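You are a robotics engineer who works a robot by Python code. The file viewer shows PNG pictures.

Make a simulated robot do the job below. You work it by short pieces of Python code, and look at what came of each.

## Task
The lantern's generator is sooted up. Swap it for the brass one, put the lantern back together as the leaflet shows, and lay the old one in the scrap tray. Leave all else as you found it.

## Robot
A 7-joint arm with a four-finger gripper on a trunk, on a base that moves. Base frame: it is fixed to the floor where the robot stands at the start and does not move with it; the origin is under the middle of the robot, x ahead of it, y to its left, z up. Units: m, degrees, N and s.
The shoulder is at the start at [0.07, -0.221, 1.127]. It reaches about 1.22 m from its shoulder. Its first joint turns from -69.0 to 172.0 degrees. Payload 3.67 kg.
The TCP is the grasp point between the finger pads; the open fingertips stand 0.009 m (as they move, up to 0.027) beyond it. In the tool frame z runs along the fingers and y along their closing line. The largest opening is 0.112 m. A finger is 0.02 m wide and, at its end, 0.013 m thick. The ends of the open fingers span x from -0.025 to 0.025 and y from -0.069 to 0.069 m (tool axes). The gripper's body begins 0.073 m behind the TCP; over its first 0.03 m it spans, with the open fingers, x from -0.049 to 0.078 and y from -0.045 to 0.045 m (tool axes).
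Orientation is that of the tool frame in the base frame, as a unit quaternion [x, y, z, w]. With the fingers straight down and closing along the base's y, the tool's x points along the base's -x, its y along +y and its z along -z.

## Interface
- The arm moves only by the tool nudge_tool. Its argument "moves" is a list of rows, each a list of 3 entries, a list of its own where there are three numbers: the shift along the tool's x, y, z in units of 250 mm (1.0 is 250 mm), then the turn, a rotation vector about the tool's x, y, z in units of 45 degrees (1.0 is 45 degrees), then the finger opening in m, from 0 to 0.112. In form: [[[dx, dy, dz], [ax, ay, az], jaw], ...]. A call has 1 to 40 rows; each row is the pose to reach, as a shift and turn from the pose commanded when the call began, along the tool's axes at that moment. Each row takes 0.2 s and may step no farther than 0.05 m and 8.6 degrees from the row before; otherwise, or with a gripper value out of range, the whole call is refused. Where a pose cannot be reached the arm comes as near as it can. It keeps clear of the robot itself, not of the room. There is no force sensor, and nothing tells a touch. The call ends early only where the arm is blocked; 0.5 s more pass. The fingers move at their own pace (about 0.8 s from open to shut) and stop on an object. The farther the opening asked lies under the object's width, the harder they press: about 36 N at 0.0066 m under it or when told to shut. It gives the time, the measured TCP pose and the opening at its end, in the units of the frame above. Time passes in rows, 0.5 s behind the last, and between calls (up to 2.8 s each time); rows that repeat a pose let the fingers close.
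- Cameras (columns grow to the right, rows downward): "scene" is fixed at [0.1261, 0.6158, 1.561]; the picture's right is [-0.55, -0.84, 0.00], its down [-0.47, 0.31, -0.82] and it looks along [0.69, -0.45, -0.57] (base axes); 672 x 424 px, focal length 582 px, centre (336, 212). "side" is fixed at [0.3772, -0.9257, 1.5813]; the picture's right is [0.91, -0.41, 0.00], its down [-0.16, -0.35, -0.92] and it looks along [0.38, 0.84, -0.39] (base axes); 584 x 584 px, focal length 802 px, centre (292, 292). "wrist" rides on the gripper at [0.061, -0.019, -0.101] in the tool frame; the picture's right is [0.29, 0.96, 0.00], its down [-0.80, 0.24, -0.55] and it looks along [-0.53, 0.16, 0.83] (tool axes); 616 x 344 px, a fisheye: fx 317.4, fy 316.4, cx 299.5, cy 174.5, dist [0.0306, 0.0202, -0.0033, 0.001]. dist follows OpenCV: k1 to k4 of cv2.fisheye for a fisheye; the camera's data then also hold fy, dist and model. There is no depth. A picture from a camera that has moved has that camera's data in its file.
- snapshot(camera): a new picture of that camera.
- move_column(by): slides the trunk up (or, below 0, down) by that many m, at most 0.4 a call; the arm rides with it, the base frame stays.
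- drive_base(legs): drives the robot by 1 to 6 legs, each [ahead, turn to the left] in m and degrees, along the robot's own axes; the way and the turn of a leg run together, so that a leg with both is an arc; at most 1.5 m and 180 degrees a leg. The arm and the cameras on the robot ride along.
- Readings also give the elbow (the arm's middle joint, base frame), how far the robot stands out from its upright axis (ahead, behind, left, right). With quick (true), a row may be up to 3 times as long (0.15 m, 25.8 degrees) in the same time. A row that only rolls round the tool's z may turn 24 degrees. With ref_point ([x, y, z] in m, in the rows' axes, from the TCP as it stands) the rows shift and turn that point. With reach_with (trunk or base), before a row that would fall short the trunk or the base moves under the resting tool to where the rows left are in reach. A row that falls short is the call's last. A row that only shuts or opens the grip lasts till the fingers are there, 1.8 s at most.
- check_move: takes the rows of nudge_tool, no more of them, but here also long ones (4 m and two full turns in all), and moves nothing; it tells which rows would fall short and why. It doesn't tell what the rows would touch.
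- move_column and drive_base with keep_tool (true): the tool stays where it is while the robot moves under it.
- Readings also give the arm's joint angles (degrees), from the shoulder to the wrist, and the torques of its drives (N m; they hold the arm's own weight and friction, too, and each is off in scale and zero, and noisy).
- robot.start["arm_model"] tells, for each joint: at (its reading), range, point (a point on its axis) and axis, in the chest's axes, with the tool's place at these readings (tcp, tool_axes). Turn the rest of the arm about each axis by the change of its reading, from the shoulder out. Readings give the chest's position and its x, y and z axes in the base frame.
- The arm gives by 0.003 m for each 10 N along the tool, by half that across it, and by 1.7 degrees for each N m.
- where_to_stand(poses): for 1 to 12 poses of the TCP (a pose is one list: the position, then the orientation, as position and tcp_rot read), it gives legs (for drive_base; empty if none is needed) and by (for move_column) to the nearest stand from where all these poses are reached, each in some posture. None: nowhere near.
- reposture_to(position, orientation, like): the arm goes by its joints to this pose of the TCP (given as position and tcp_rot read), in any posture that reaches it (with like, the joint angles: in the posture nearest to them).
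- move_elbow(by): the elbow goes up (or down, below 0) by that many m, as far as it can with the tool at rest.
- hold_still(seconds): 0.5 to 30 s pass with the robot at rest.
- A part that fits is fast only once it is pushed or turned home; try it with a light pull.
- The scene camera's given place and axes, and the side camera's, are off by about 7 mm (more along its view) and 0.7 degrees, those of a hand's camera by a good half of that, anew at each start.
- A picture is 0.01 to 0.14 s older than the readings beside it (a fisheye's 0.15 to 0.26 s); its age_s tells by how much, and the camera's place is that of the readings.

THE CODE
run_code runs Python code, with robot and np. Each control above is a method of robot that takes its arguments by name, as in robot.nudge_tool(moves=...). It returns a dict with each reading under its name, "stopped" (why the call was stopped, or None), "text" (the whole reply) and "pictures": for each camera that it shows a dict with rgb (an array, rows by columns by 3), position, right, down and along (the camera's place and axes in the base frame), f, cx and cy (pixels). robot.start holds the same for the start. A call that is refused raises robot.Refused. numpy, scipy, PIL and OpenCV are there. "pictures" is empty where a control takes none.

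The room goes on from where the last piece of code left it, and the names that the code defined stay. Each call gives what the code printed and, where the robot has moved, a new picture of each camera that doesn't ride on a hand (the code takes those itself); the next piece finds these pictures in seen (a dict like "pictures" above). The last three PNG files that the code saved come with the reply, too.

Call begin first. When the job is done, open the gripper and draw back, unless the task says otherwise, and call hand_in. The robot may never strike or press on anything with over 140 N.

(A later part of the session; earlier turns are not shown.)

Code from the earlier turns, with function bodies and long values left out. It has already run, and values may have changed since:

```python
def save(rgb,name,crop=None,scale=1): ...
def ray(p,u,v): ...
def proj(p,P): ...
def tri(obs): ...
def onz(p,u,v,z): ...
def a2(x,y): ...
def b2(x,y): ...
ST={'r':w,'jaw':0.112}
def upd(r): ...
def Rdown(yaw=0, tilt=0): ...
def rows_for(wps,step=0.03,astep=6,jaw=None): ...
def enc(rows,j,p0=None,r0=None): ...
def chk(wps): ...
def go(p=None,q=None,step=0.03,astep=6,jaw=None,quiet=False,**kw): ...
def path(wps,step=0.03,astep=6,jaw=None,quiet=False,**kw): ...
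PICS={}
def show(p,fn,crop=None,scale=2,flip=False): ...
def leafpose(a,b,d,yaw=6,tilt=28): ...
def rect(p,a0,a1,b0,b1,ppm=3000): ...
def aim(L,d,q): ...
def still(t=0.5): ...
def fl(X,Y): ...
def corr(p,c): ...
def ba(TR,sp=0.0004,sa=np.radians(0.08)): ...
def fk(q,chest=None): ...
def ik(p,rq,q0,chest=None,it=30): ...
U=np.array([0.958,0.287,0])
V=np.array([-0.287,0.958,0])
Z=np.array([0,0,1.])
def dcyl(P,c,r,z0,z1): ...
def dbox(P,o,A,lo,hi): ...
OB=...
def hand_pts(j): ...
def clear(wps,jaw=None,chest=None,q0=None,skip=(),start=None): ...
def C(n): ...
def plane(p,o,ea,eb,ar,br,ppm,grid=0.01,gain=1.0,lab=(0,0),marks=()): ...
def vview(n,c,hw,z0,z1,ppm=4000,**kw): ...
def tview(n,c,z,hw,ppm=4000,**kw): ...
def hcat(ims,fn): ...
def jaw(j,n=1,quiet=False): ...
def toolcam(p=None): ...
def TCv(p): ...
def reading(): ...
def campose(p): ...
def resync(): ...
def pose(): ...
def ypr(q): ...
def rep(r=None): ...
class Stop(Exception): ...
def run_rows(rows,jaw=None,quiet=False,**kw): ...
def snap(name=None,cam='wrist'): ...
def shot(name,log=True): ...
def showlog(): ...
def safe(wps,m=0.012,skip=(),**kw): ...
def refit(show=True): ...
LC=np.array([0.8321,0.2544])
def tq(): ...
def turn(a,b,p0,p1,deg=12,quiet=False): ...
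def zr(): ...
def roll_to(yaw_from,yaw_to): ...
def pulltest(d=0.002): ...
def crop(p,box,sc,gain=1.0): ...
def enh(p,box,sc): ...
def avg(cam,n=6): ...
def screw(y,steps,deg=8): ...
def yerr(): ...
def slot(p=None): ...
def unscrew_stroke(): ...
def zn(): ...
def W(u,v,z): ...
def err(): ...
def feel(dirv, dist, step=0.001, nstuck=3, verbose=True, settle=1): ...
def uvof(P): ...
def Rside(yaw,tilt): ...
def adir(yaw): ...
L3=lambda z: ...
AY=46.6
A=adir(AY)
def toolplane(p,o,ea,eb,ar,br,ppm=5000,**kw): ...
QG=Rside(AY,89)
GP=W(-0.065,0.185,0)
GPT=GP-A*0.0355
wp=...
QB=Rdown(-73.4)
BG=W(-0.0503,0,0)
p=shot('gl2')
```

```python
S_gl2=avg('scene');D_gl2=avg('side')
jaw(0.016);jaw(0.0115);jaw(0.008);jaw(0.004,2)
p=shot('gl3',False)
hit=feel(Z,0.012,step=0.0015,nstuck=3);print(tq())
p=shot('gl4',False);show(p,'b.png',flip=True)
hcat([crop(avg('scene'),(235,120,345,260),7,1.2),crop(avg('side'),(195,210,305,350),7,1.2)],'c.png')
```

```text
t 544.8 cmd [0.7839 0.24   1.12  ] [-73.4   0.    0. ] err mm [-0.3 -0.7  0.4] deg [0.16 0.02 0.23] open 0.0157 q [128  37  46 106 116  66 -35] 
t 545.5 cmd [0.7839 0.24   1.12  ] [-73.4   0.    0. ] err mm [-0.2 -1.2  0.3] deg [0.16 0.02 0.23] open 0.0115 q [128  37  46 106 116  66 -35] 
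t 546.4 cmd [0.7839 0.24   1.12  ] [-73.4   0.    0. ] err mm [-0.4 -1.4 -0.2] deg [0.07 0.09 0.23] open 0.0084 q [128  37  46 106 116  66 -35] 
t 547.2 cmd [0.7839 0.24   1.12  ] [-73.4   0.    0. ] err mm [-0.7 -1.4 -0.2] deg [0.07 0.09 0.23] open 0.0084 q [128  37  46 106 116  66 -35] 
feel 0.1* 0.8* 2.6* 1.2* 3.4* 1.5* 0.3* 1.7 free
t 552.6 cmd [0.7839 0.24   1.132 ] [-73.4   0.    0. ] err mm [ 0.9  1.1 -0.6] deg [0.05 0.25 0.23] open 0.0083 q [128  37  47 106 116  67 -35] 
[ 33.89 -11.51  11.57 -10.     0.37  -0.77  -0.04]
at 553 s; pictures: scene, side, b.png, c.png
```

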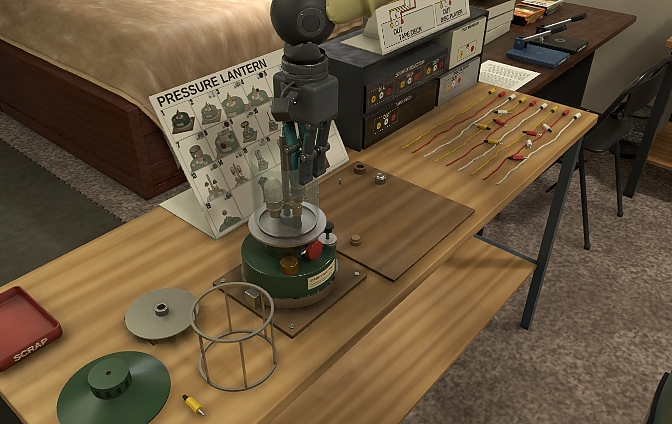

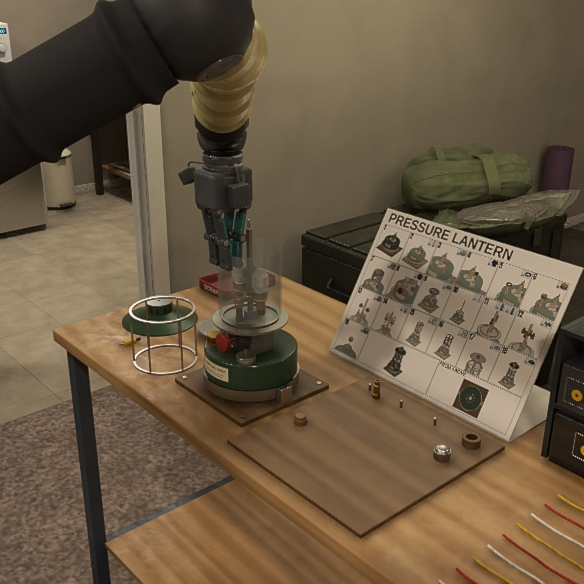

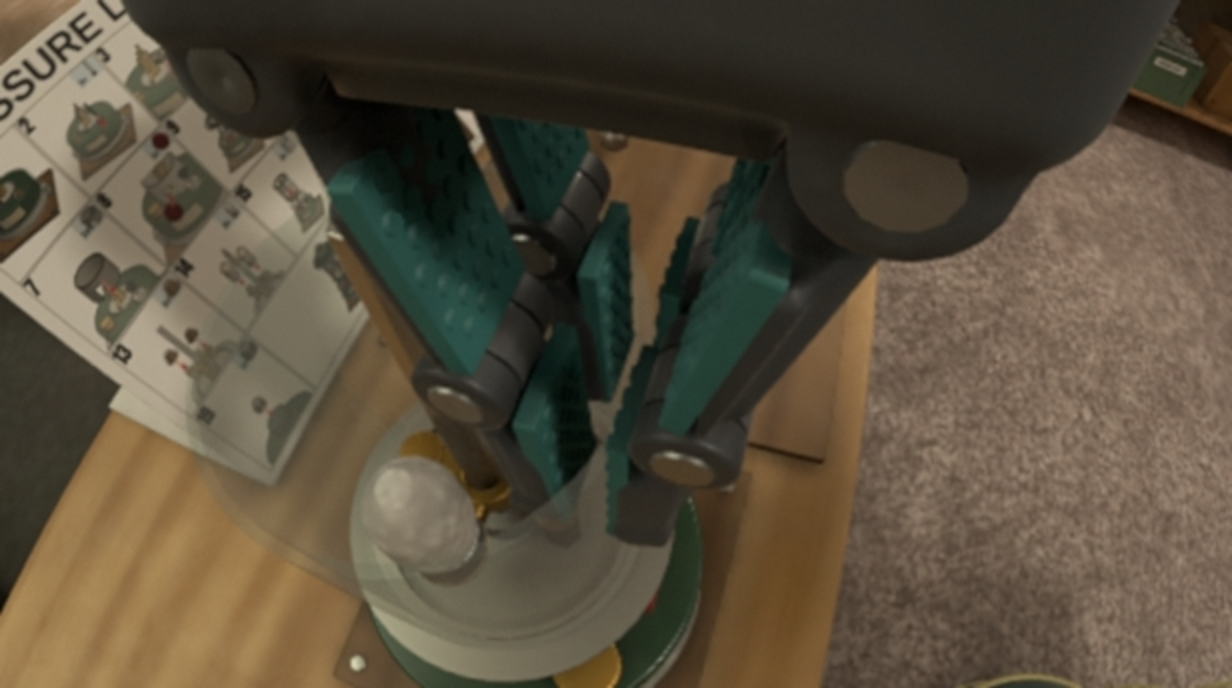

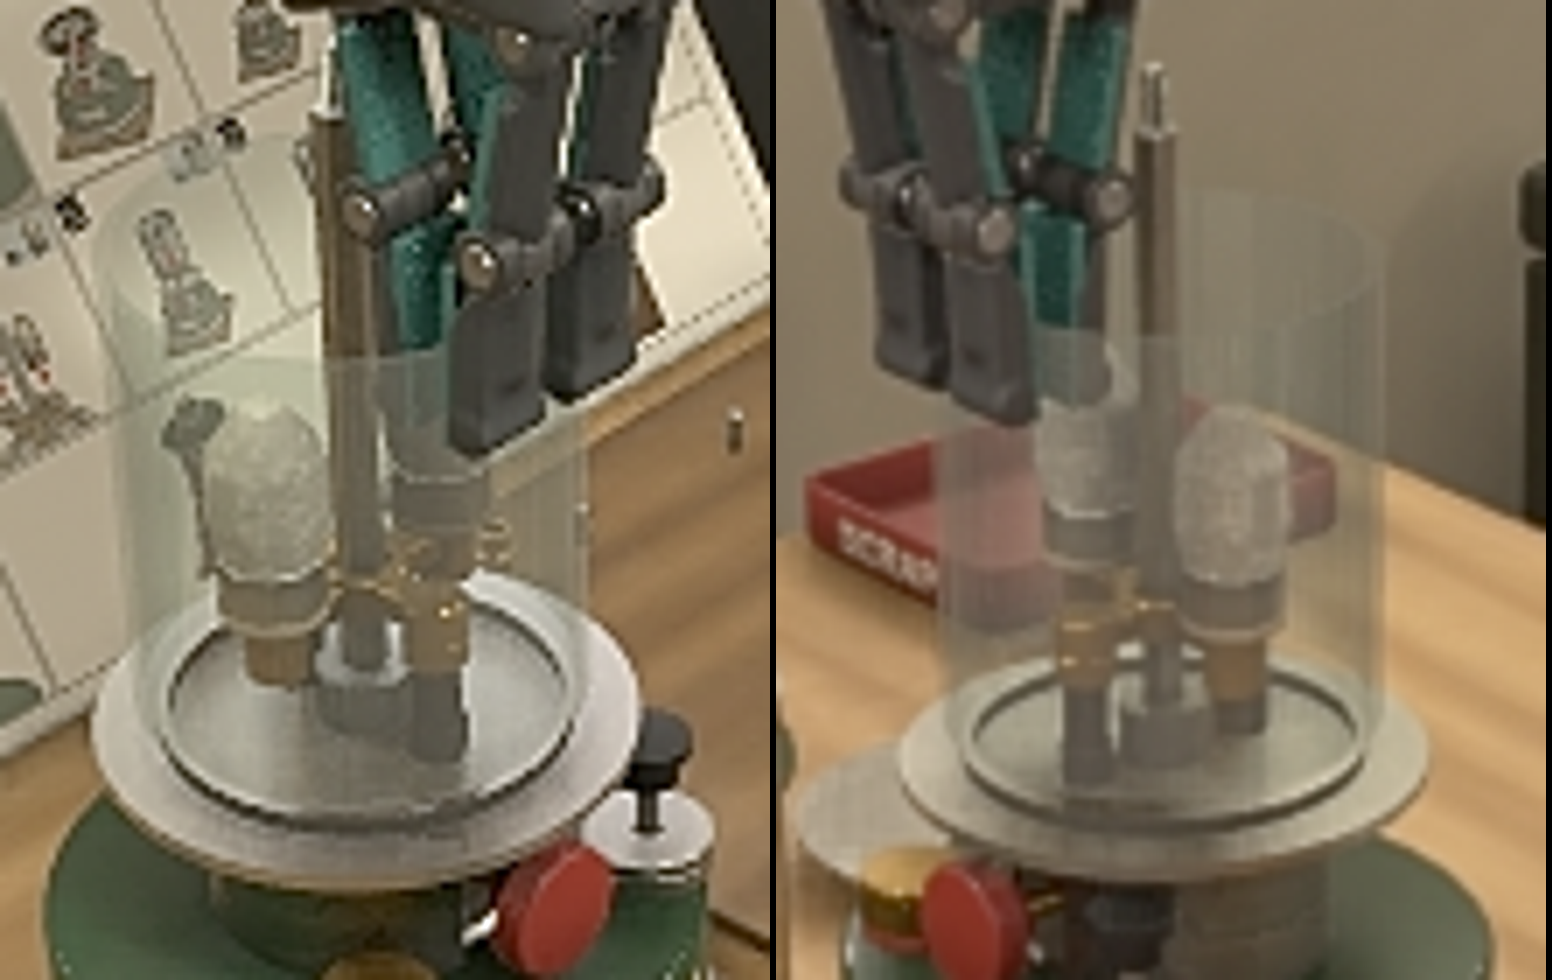

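```python
jaw(0.0,quiet=True)
go(BG+Z*1.18,QB,step=0.008);go(BG+Z*1.25,QB,step=0.012);go(BG+Z*1.325,QB,step=0.015)
p=shot('gl5');hcat([crop(avg('scene'),(215,0,365,260),4,1.2),crop(avg('side'),(175,90,325,350),4,1.2)],'a.png')
BP=W(-0.07,-0.355,0);BPT=BP-U*0.0503
OB['globe']=lambda P:np.minimum(dcyl(P,LC,0.069,0.9,1.003),np.minimum(dcyl(P,W(0,0.028,0),0.015,1.0,1.1),dcyl(P,W(0,-0.028,0),0.015,1.0,1.1)))
wp=[(BPT+Z*1.325,QB),(BPT+Z*1.03,QB)]
clear(wp);chk(wp)
```

```text
t 555.1 cmd [0.7839 0.24   1.18  ] [-73.4   0.    0. ] err mm [ 1.2  0.  -0.2] deg [ 0.21 -0.3   0.39] open 0.0083 q [131  37  48 105 119  71 -36] 
t 556.8 cmd [0.7839 0.24   1.25  ] [-73.4   0.    0. ] err mm [ 0.3 -0.6 -0.5] deg [ 0.21 -0.3   0.39] open 0.0083 q [135  37  51 102 123  76 -38] 
t 558.2 cmd [0.7839 0.24   1.325 ] [-73.4   0.    0. ] err mm [-0.6 -0.6  1.7] deg [ 0.21 -0.3   0.39] open 0.0083 q [138  37  53  98 126  82 -40] 
clear {} ikerr 0.0 q [135.  73.  34. 108.  98.  75. -59.] elbow [ 0.48 -0.44  1.37]
every row is in reach
at 559 s; pictures: scene, side, a.png
```

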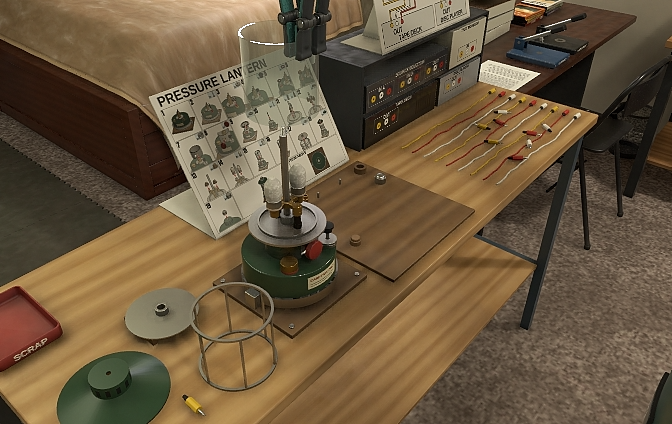

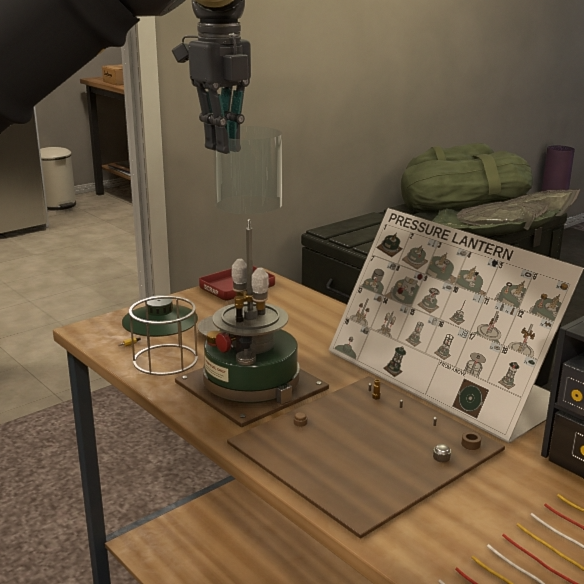

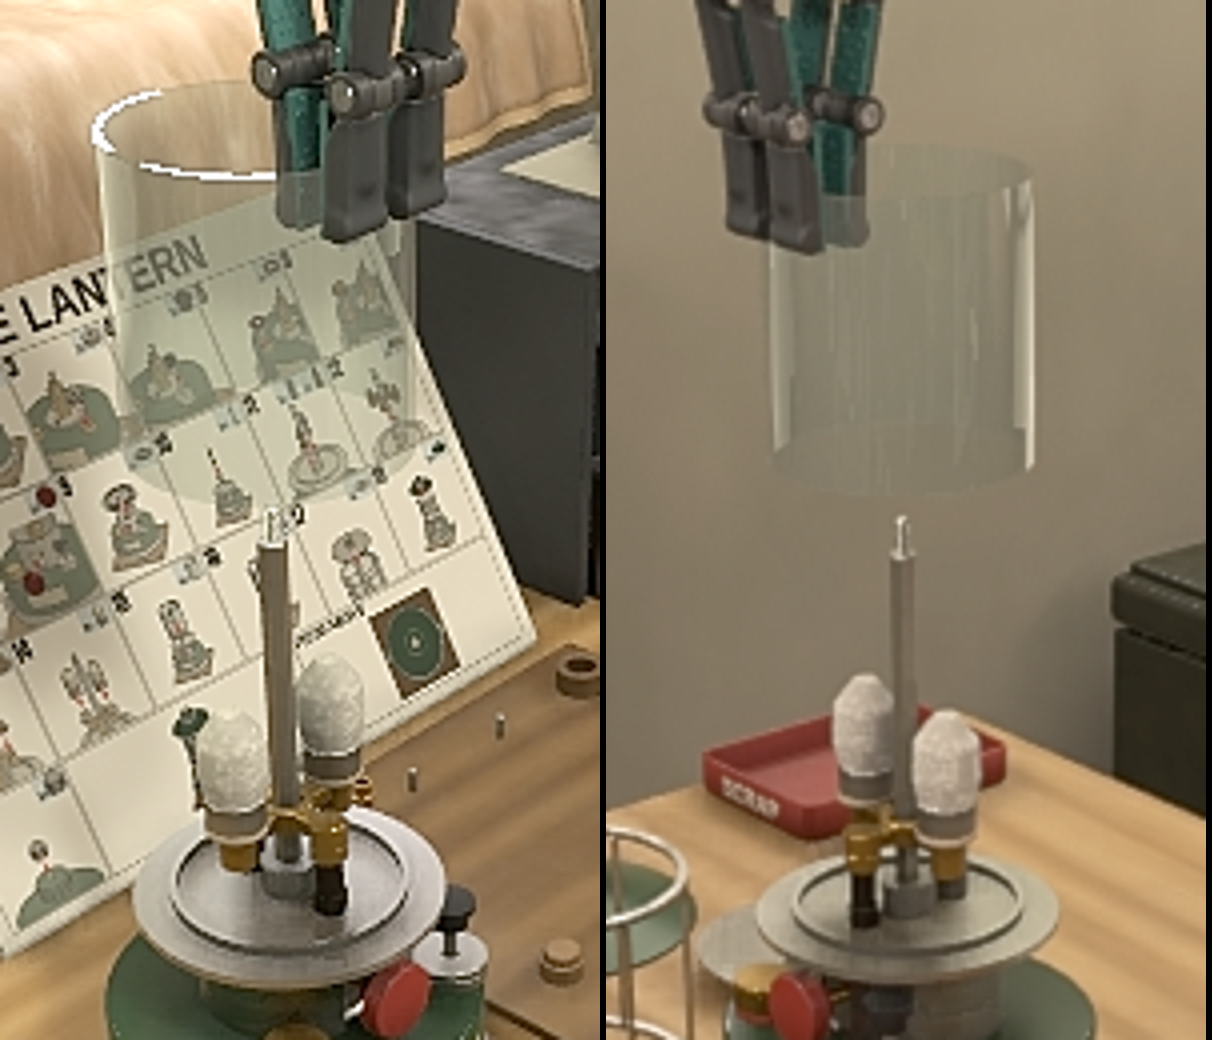

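```python
path(wp,step=0.02)
go(BPT+Z*1.005,QB,step=0.008);go(BPT+Z*0.996,QB,step=0.004);hit=feel(-Z,0.016,nstuck=2);print(tq())
p=shot('gl6',False);show(p,'a.png',flip=True)
```

```text
t 566.3 cmd [ 0.8187 -0.1202  1.03  ] [-73.4   0.    0. ] err mm [ 2.5  0.8 -0.1] deg [ 0.09 -0.07  0.07] open 0.0083 q [136  73  33 108  98  74 -59] 
t 567.4 cmd [ 0.8187 -0.1202  1.005 ] [-73.4   0.    0. ] err mm [2.8 1.2 0.7] deg [0.07 0.09 0.07] open 0.0083 q [133  72  32 108  97  72 -59] 
t 568.3 cmd [ 0.8187 -0.1202  0.996 ] [-73.4   0.    0. ] err mm [-0.1 -0.3  0.6] deg [0.07 0.09 0.07] open 0.0083 q [133  72  32 108  97  71 -59] 
feel 1.5* -0.2 1.3* 0.5* 1.4* 0.1* 0.4* 0.1 0.0 STUCK
t 573.3 cmd [ 0.8187 -0.1202  0.987 ] [-73.4   0.    0. ] err mm [1.7 0.3 4.5] deg [ 0.14 -0.39  0.07] open 0.0083 q [132  72  32 108  96  70 -59] 
[ 19.79 -28.68  10.32   1.52   0.9   -0.88  -0.06]
at 574 s; pictures: scene, side, a.png
```

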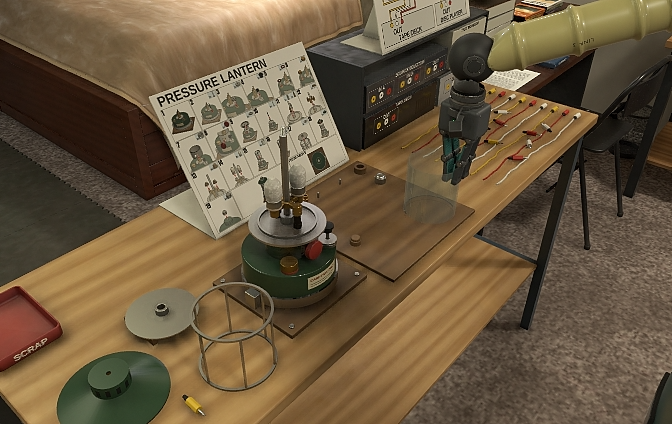

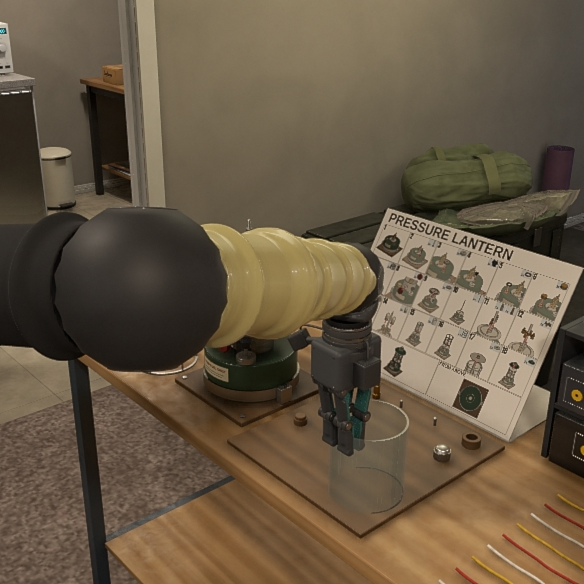

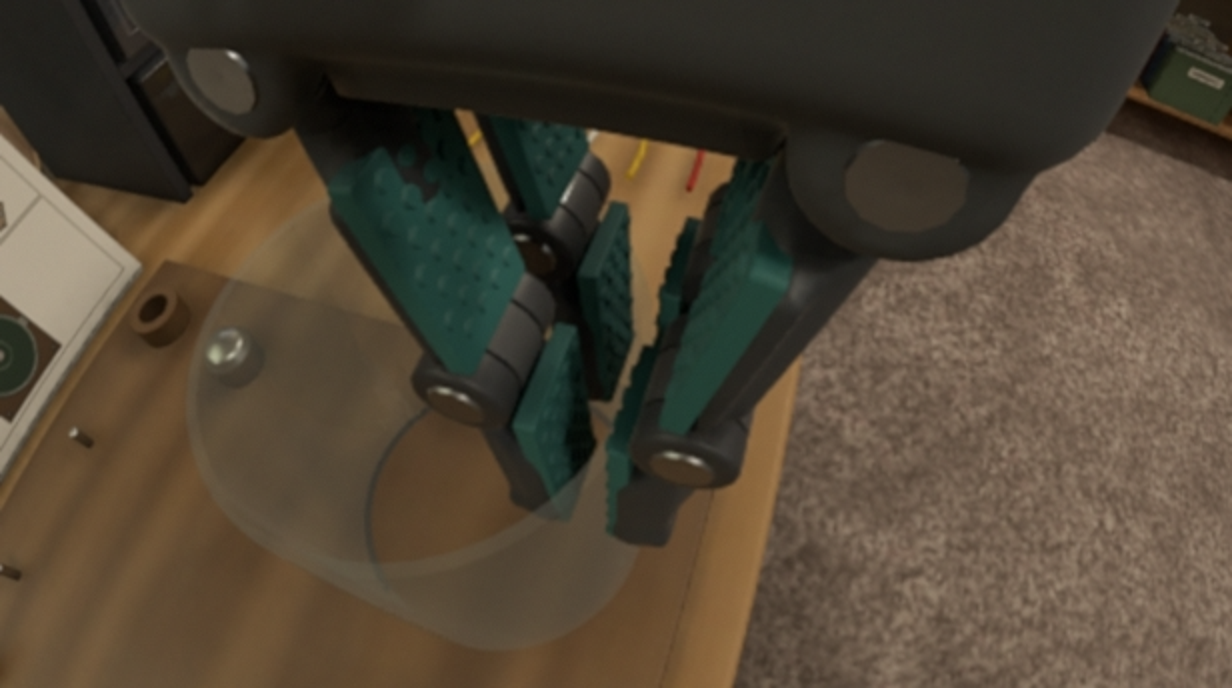

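```python
go(BPT+Z*0.9895,QB,quiet=True);jaw(0.012,quiet=True);jaw(0.026,quiet=True)
GLG=(BPT+Z*0.990,QB)
go(BPT+Z*1.05,QB,step=0.012);shot('gl7')
OB['globeT']=lambda P:dcyl(P,BP,0.056,0.86,0.986)
wp=[(BPT+Z*1.12,Rdown(-40)),(W(-0.12,-0.15,1.12),Rdown(10,30)),aim(L3(1.03),0.185,Rdown(36,52))]
safe(wp,jaw=0.112);shot('m0')
safe([aim(L3(1.035),0.185,Rdown(8,50))]);shot('m1')
hcat([vview(n,LC,0.05,0.985,1.105,7500,gain=1.3,grid=0.005) for n in['m0','m1']],'b.png')
```

```text
t 577.5 cmd [ 0.8187 -0.1202  1.05  ] [-73.4   0.    0. ] err mm [ 1.8 -0.5  0.2] deg [ 0.02 -0.16  0.07] open 0.0254 q [138  73  33 108  99  76 -59] 
clear {'hand:globe': 0.02} ikerr 0.0 q [116.  57.  45. 130.  25.  45. -89.] elbow [ 0.59 -0.32  1.39]
t 583.6 cmd [0.7859 0.2077 1.0362] [ 36. -52.  -0.] err mm [ 1.5  0.2 -1.1] deg [ 0.28 -0.07  0.16] open 0.1118 q [115  57  46 129  25  45 -89] 
clear {'hand:globe': 0.02} ikerr 0.0 q [111.  44.  53. 130.  36.  76. -68.] elbow [ 0.65 -0.22  1.4 ]
t 586.3 cmd [0.7696 0.2349 1.0434] [  8. -50.  -0.] err mm [0.8 0.3 1.1] deg [-0.04  0.05  0.21] open 0.1118 q [112  44  53 130  36  75 -67] 
m0 right [ 0.713  -0.7011] az 45.5 D 0.1858 camz 1.0516
m1 right [ 0.2986 -0.9544] az 17.4 D 0.1837 camz 1.0649
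at 587 s; pictures: scene, side, b.png
```

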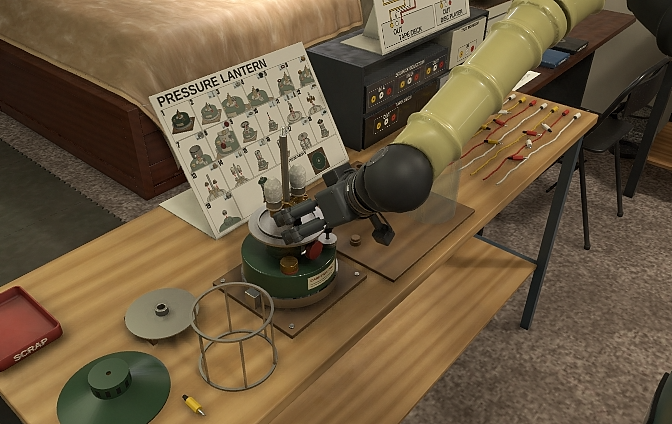

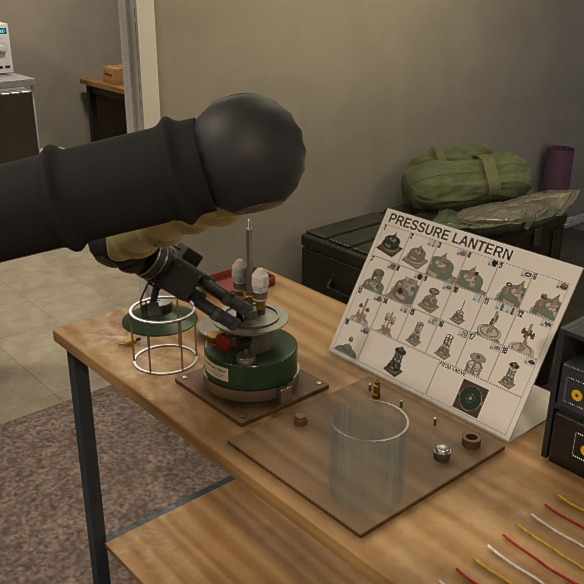

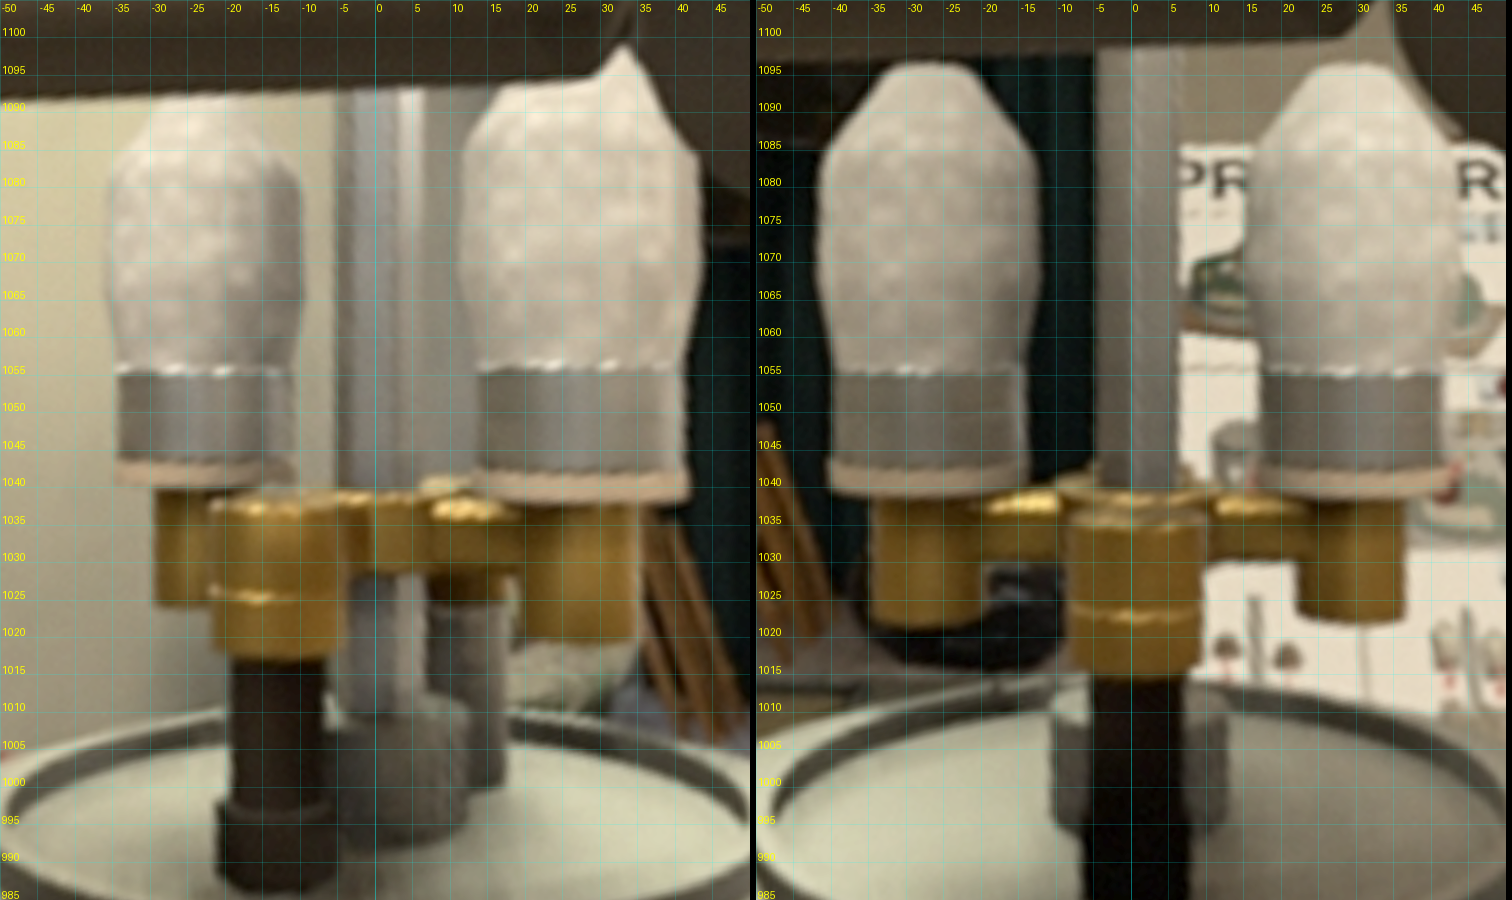

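```python
MY=106.6;QM=Rside(MY,60);MG=W(0,-0.006,1.059)
zt=QM.apply([0,0,1]);print(zt,QM.apply([1,0,0]))
wp=[(W(-0.12,-0.02,1.12),Rdown(8,35)),(W(-0.1,-0.1,1.2),Rdown(0,0)),(W(-0.02,-0.11,1.17),Rside(MY,0)),(W(0,-0.11,1.13),Rside(MY,45)),(MG-zt*0.085,QM)]
clear(wp);chk(wp)
safe(wp,m=0.01);jaw(0.085);p=shot('m2');show(p,'a.png');print(ST['r']['elbow'])
hcat([plane(C('m2'),L3(0),U,Z,(-0.05,0.05),(0.985,1.105),7500,gain=1.3,grid=0.005)],'b.png')
```

```text
[-0.2474  0.8299 -0.5   ] [-0.1428  0.4792  0.866 ]
clear {'hand:globe': 0.038, 'hand:top': 0.042} ikerr 0.0001 q [ 98.  62.  72.  95. 154.  54. -82.] elbow [ 0.59 -0.35  1.3 ]
every row is in reach
clear {'hand:globe': 0.038, 'hand:top': 0.042} ikerr 0.0001 q [ 98.  62.  72.  95. 154.  54. -82.] elbow [ 0.59 -0.35  1.3 ]
t 594.2 cmd [0.8549 0.1781 1.1015] [-73.4  60.    0. ] err mm [ 0.9 -0.3  0. ] deg [0.05 0.05 0.24] open 0.1118 q [ 98  62  73  94 154  55 -82] 
t 594.8 cmd [0.8549 0.1781 1.1015] [-73.4  60.    0. ] err mm [ 1.  -0.4  0.2] deg [0.   0.09 0.16] open 0.0847 q [ 98  62  73  94 154  55 -82] 
[0.5867, -0.3511, 1.302]
at 595 s; pictures: scene, side, a.png, b.png
```

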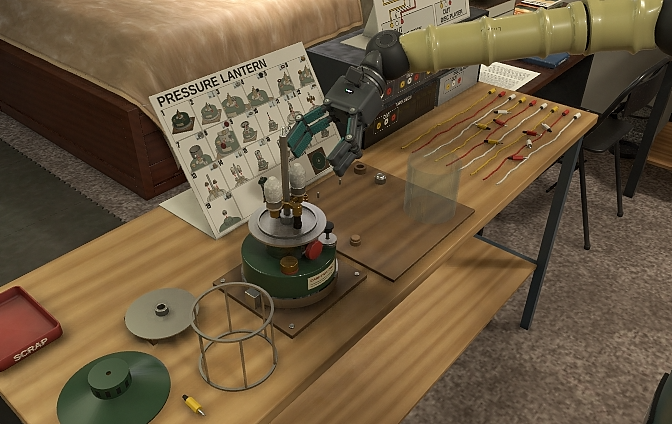

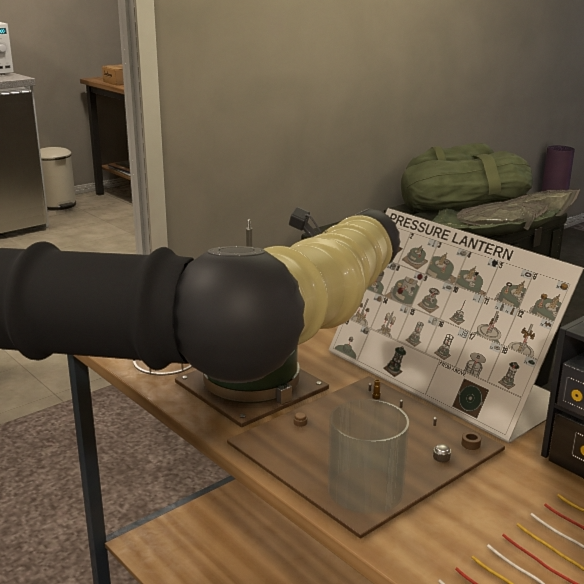

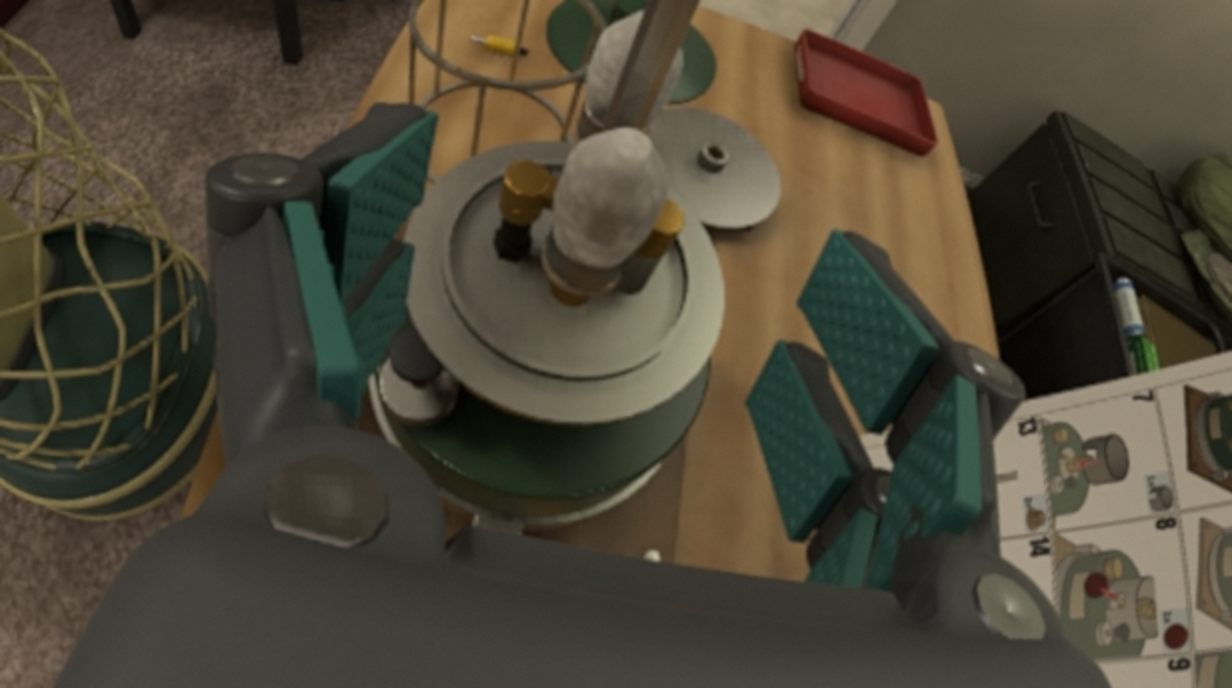

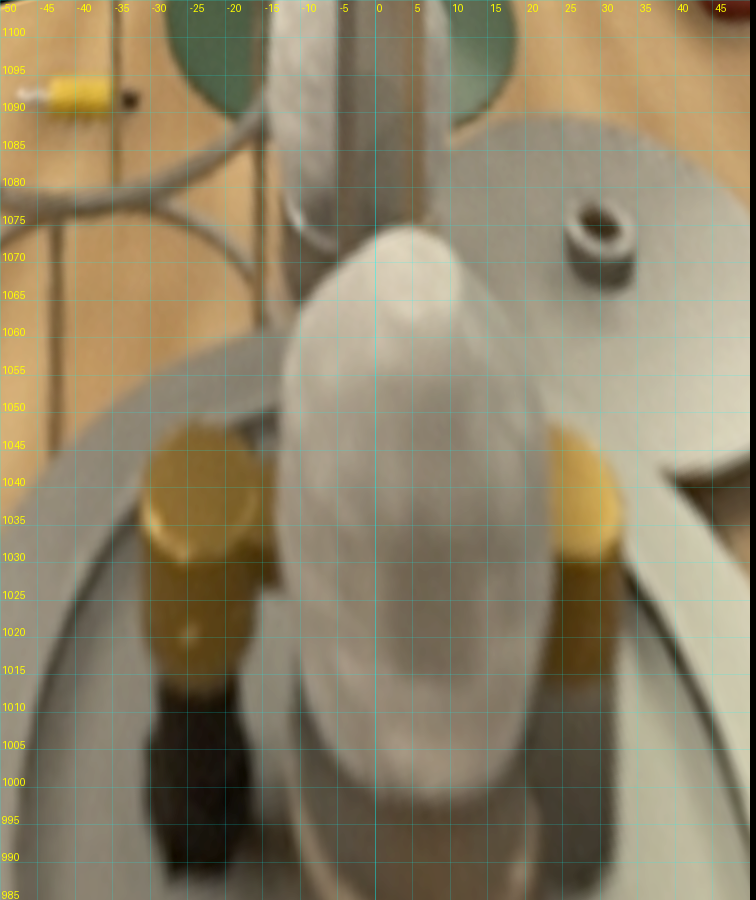

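```python
def K(n):
    p=PICS[n] if isinstance(n,str) else n
    t,r=p['cmd'];o=TCv(p);o['position']=t+r.apply(o['position'])
    for k in('right','down','along'): o[k]=r.apply(o[k])
    return o
chk([(MG,QM),(MG+Z*0.19,QM)]);clear([(MG,QM),(MG+Z*0.19,QM)],skip=('globe','top'))
go(MG-zt*0.05,QM,step=0.01);go(MG-zt*0.02,QM,step=0.006);p=shot('m3');show(p,'a.png')
hcat([plane(K('m3'),L3(0),U,Z,(-0.055,0.055),(0.985,1.075),7000,gain=1.3,grid=0.005),plane(K('m3'),L3(1.04),U,V,(-0.055,0.055),(-0.045,0.045),7000,gain=1.3,grid=0.005)],'b.png')
hcat([crop(avg('scene'),(245,130,365,260),7,1.2)],'c.png')
```

```text
every row is in reach
clear {} ikerr 0.0 q [109.  58.  74.  97. 153.  55. -68.] elbow [ 0.6  -0.32  1.37]
t 596.6 cmd [0.8462 0.2072 1.084 ] [-73.4  60.    0. ] err mm [-0.4  1.3  0.4] deg [0.   0.09 0.16] open 0.0847 q [ 96  60  72  96 153  52 -82] 
t 598.1 cmd [0.8388 0.2321 1.069 ] [-73.4  60.    0. ] err mm [ 0.3 -1.   2. ] deg [0.22 0.18 0.39] open 0.0847 q [ 96  59  73  96 153  50 -80]
at 599 s; pictures: scene, side, a.png, b.png, c.png
```

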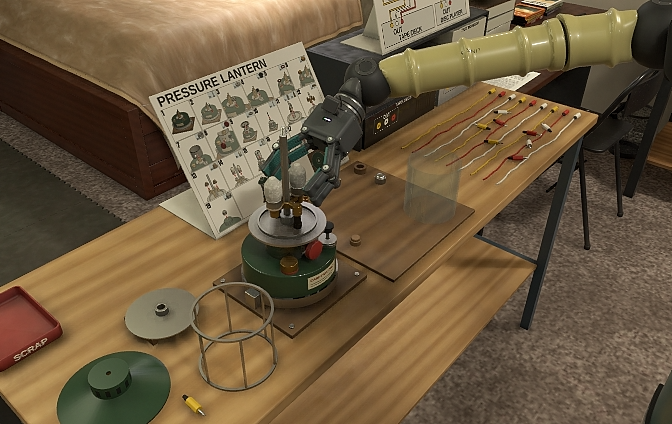

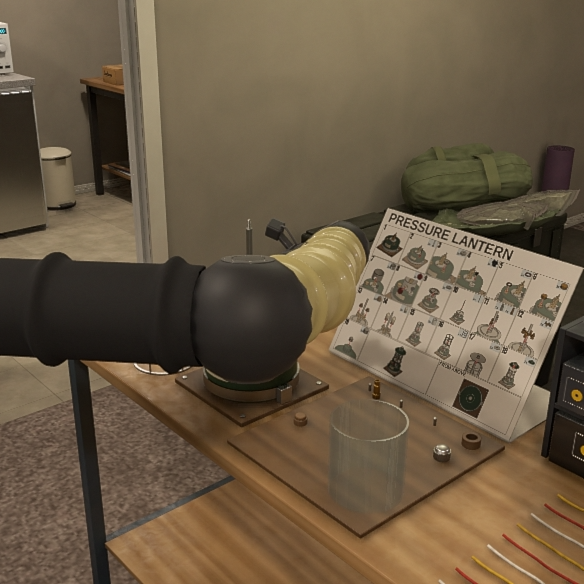

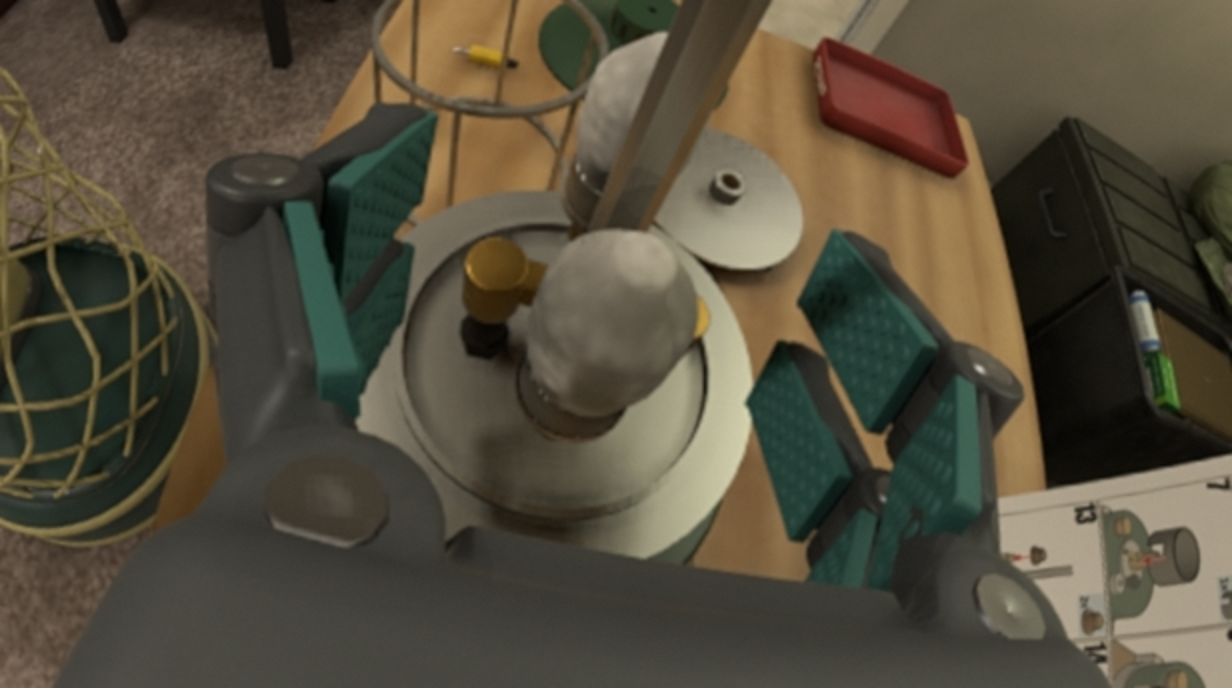

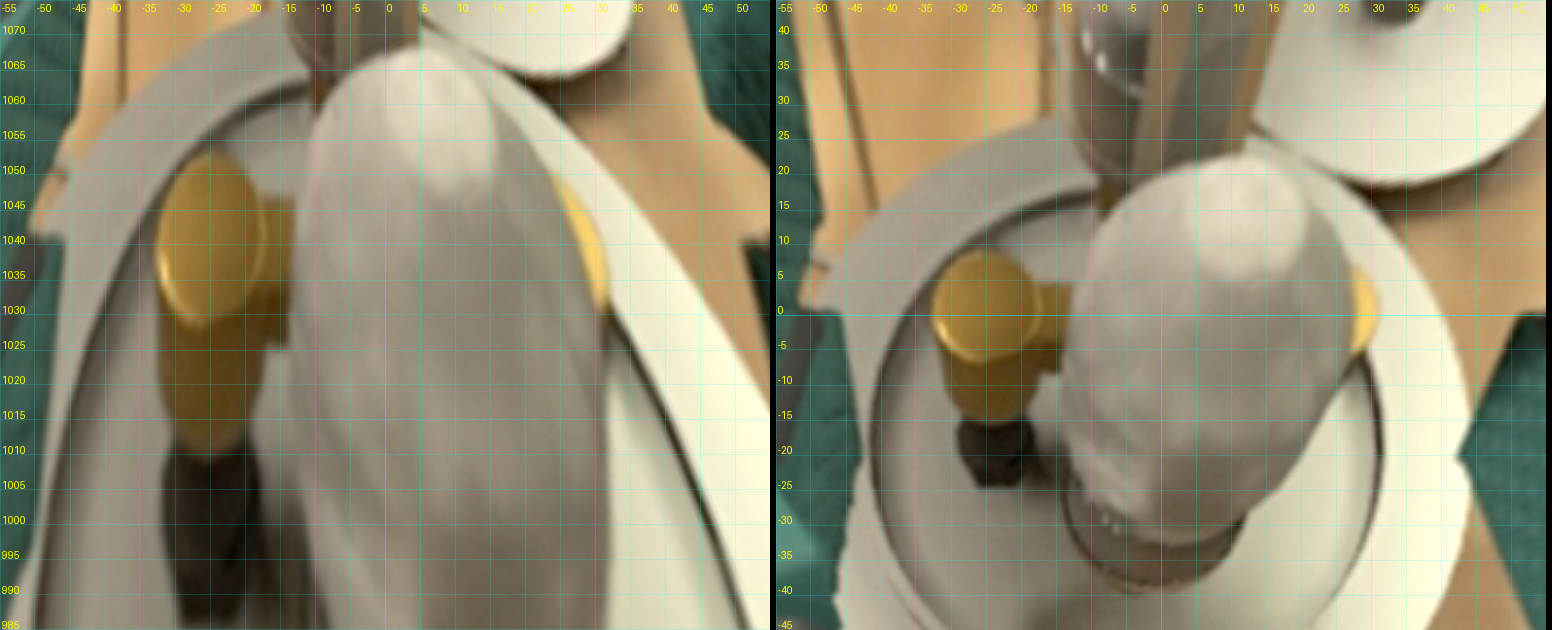

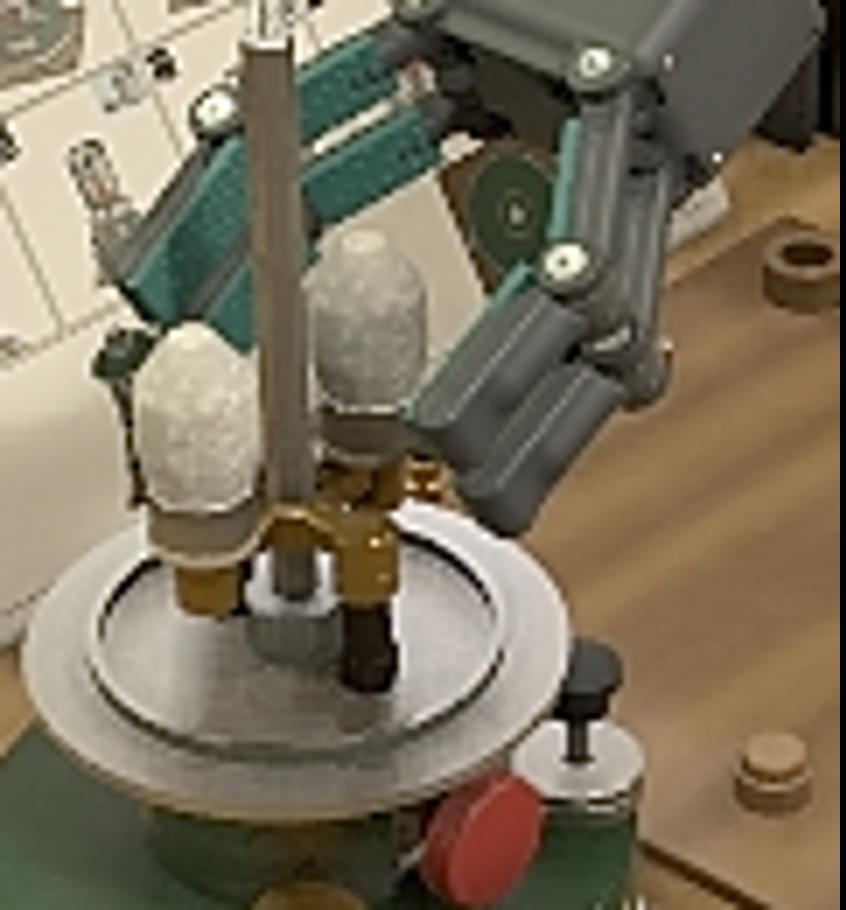

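```python
MG=W(-0.0007,-0.005,1.058)
jaw(0.076,quiet=True);go(MG,QM,step=0.004);p=shot('m4');S_m4=avg('scene')
jaw(0.068);jaw(0.055,2);p=shot('m5',False);show(p,'a.png');S_m5=avg('scene')
hit=feel(Z,0.006,step=0.001,nstuck=6);print(tq())
p=shot('m6',False);show(p,'b.png')
hcat([crop(S_m5,(255,150,335,250),7,1.2),crop(avg('scene'),(255,150,335,250),7,1.2)],'c.png')
```

```text
t 600.7 cmd [0.8329 0.2494 1.058 ] [-73.4  60.    0. ] err mm [ 0.7 -0.3  1.3] deg [0.11 0.13 0.27] open 0.0759 q [ 95  58  73  97 152  48 -80] 
t 601.8 cmd [0.8329 0.2494 1.058 ] [-73.4  60.    0. ] err mm [0.3 0.1 1.6] deg [0.02 0.01 0.3 ] open 0.068 q [ 95  58  73  97 152  48 -80] 
t 603.0 cmd [0.8329 0.2494 1.058 ] [-73.4  60.    0. ] err mm [0.8 0.1 1.3] deg [0.24 0.04 0.31] open 0.0642 q [ 95  58  73  97 152  48 -80] 
feel 0.9* -0.2 0.2* 0.3 3.1* 1.6* free
t 607.3 cmd [0.8329 0.2494 1.064 ] [-73.4  60.    0. ] err mm [-0.1 -0.   1.2] deg [ 0.13 -0.01  0.19] open 0.0642 q [ 96  58  73  97 152  48 -79] 
[33.02 -3.4  14.47  1.02  1.55 -1.13 -0.02]
at 608 s; pictures: scene, side, a.png, b.png, c.png
```

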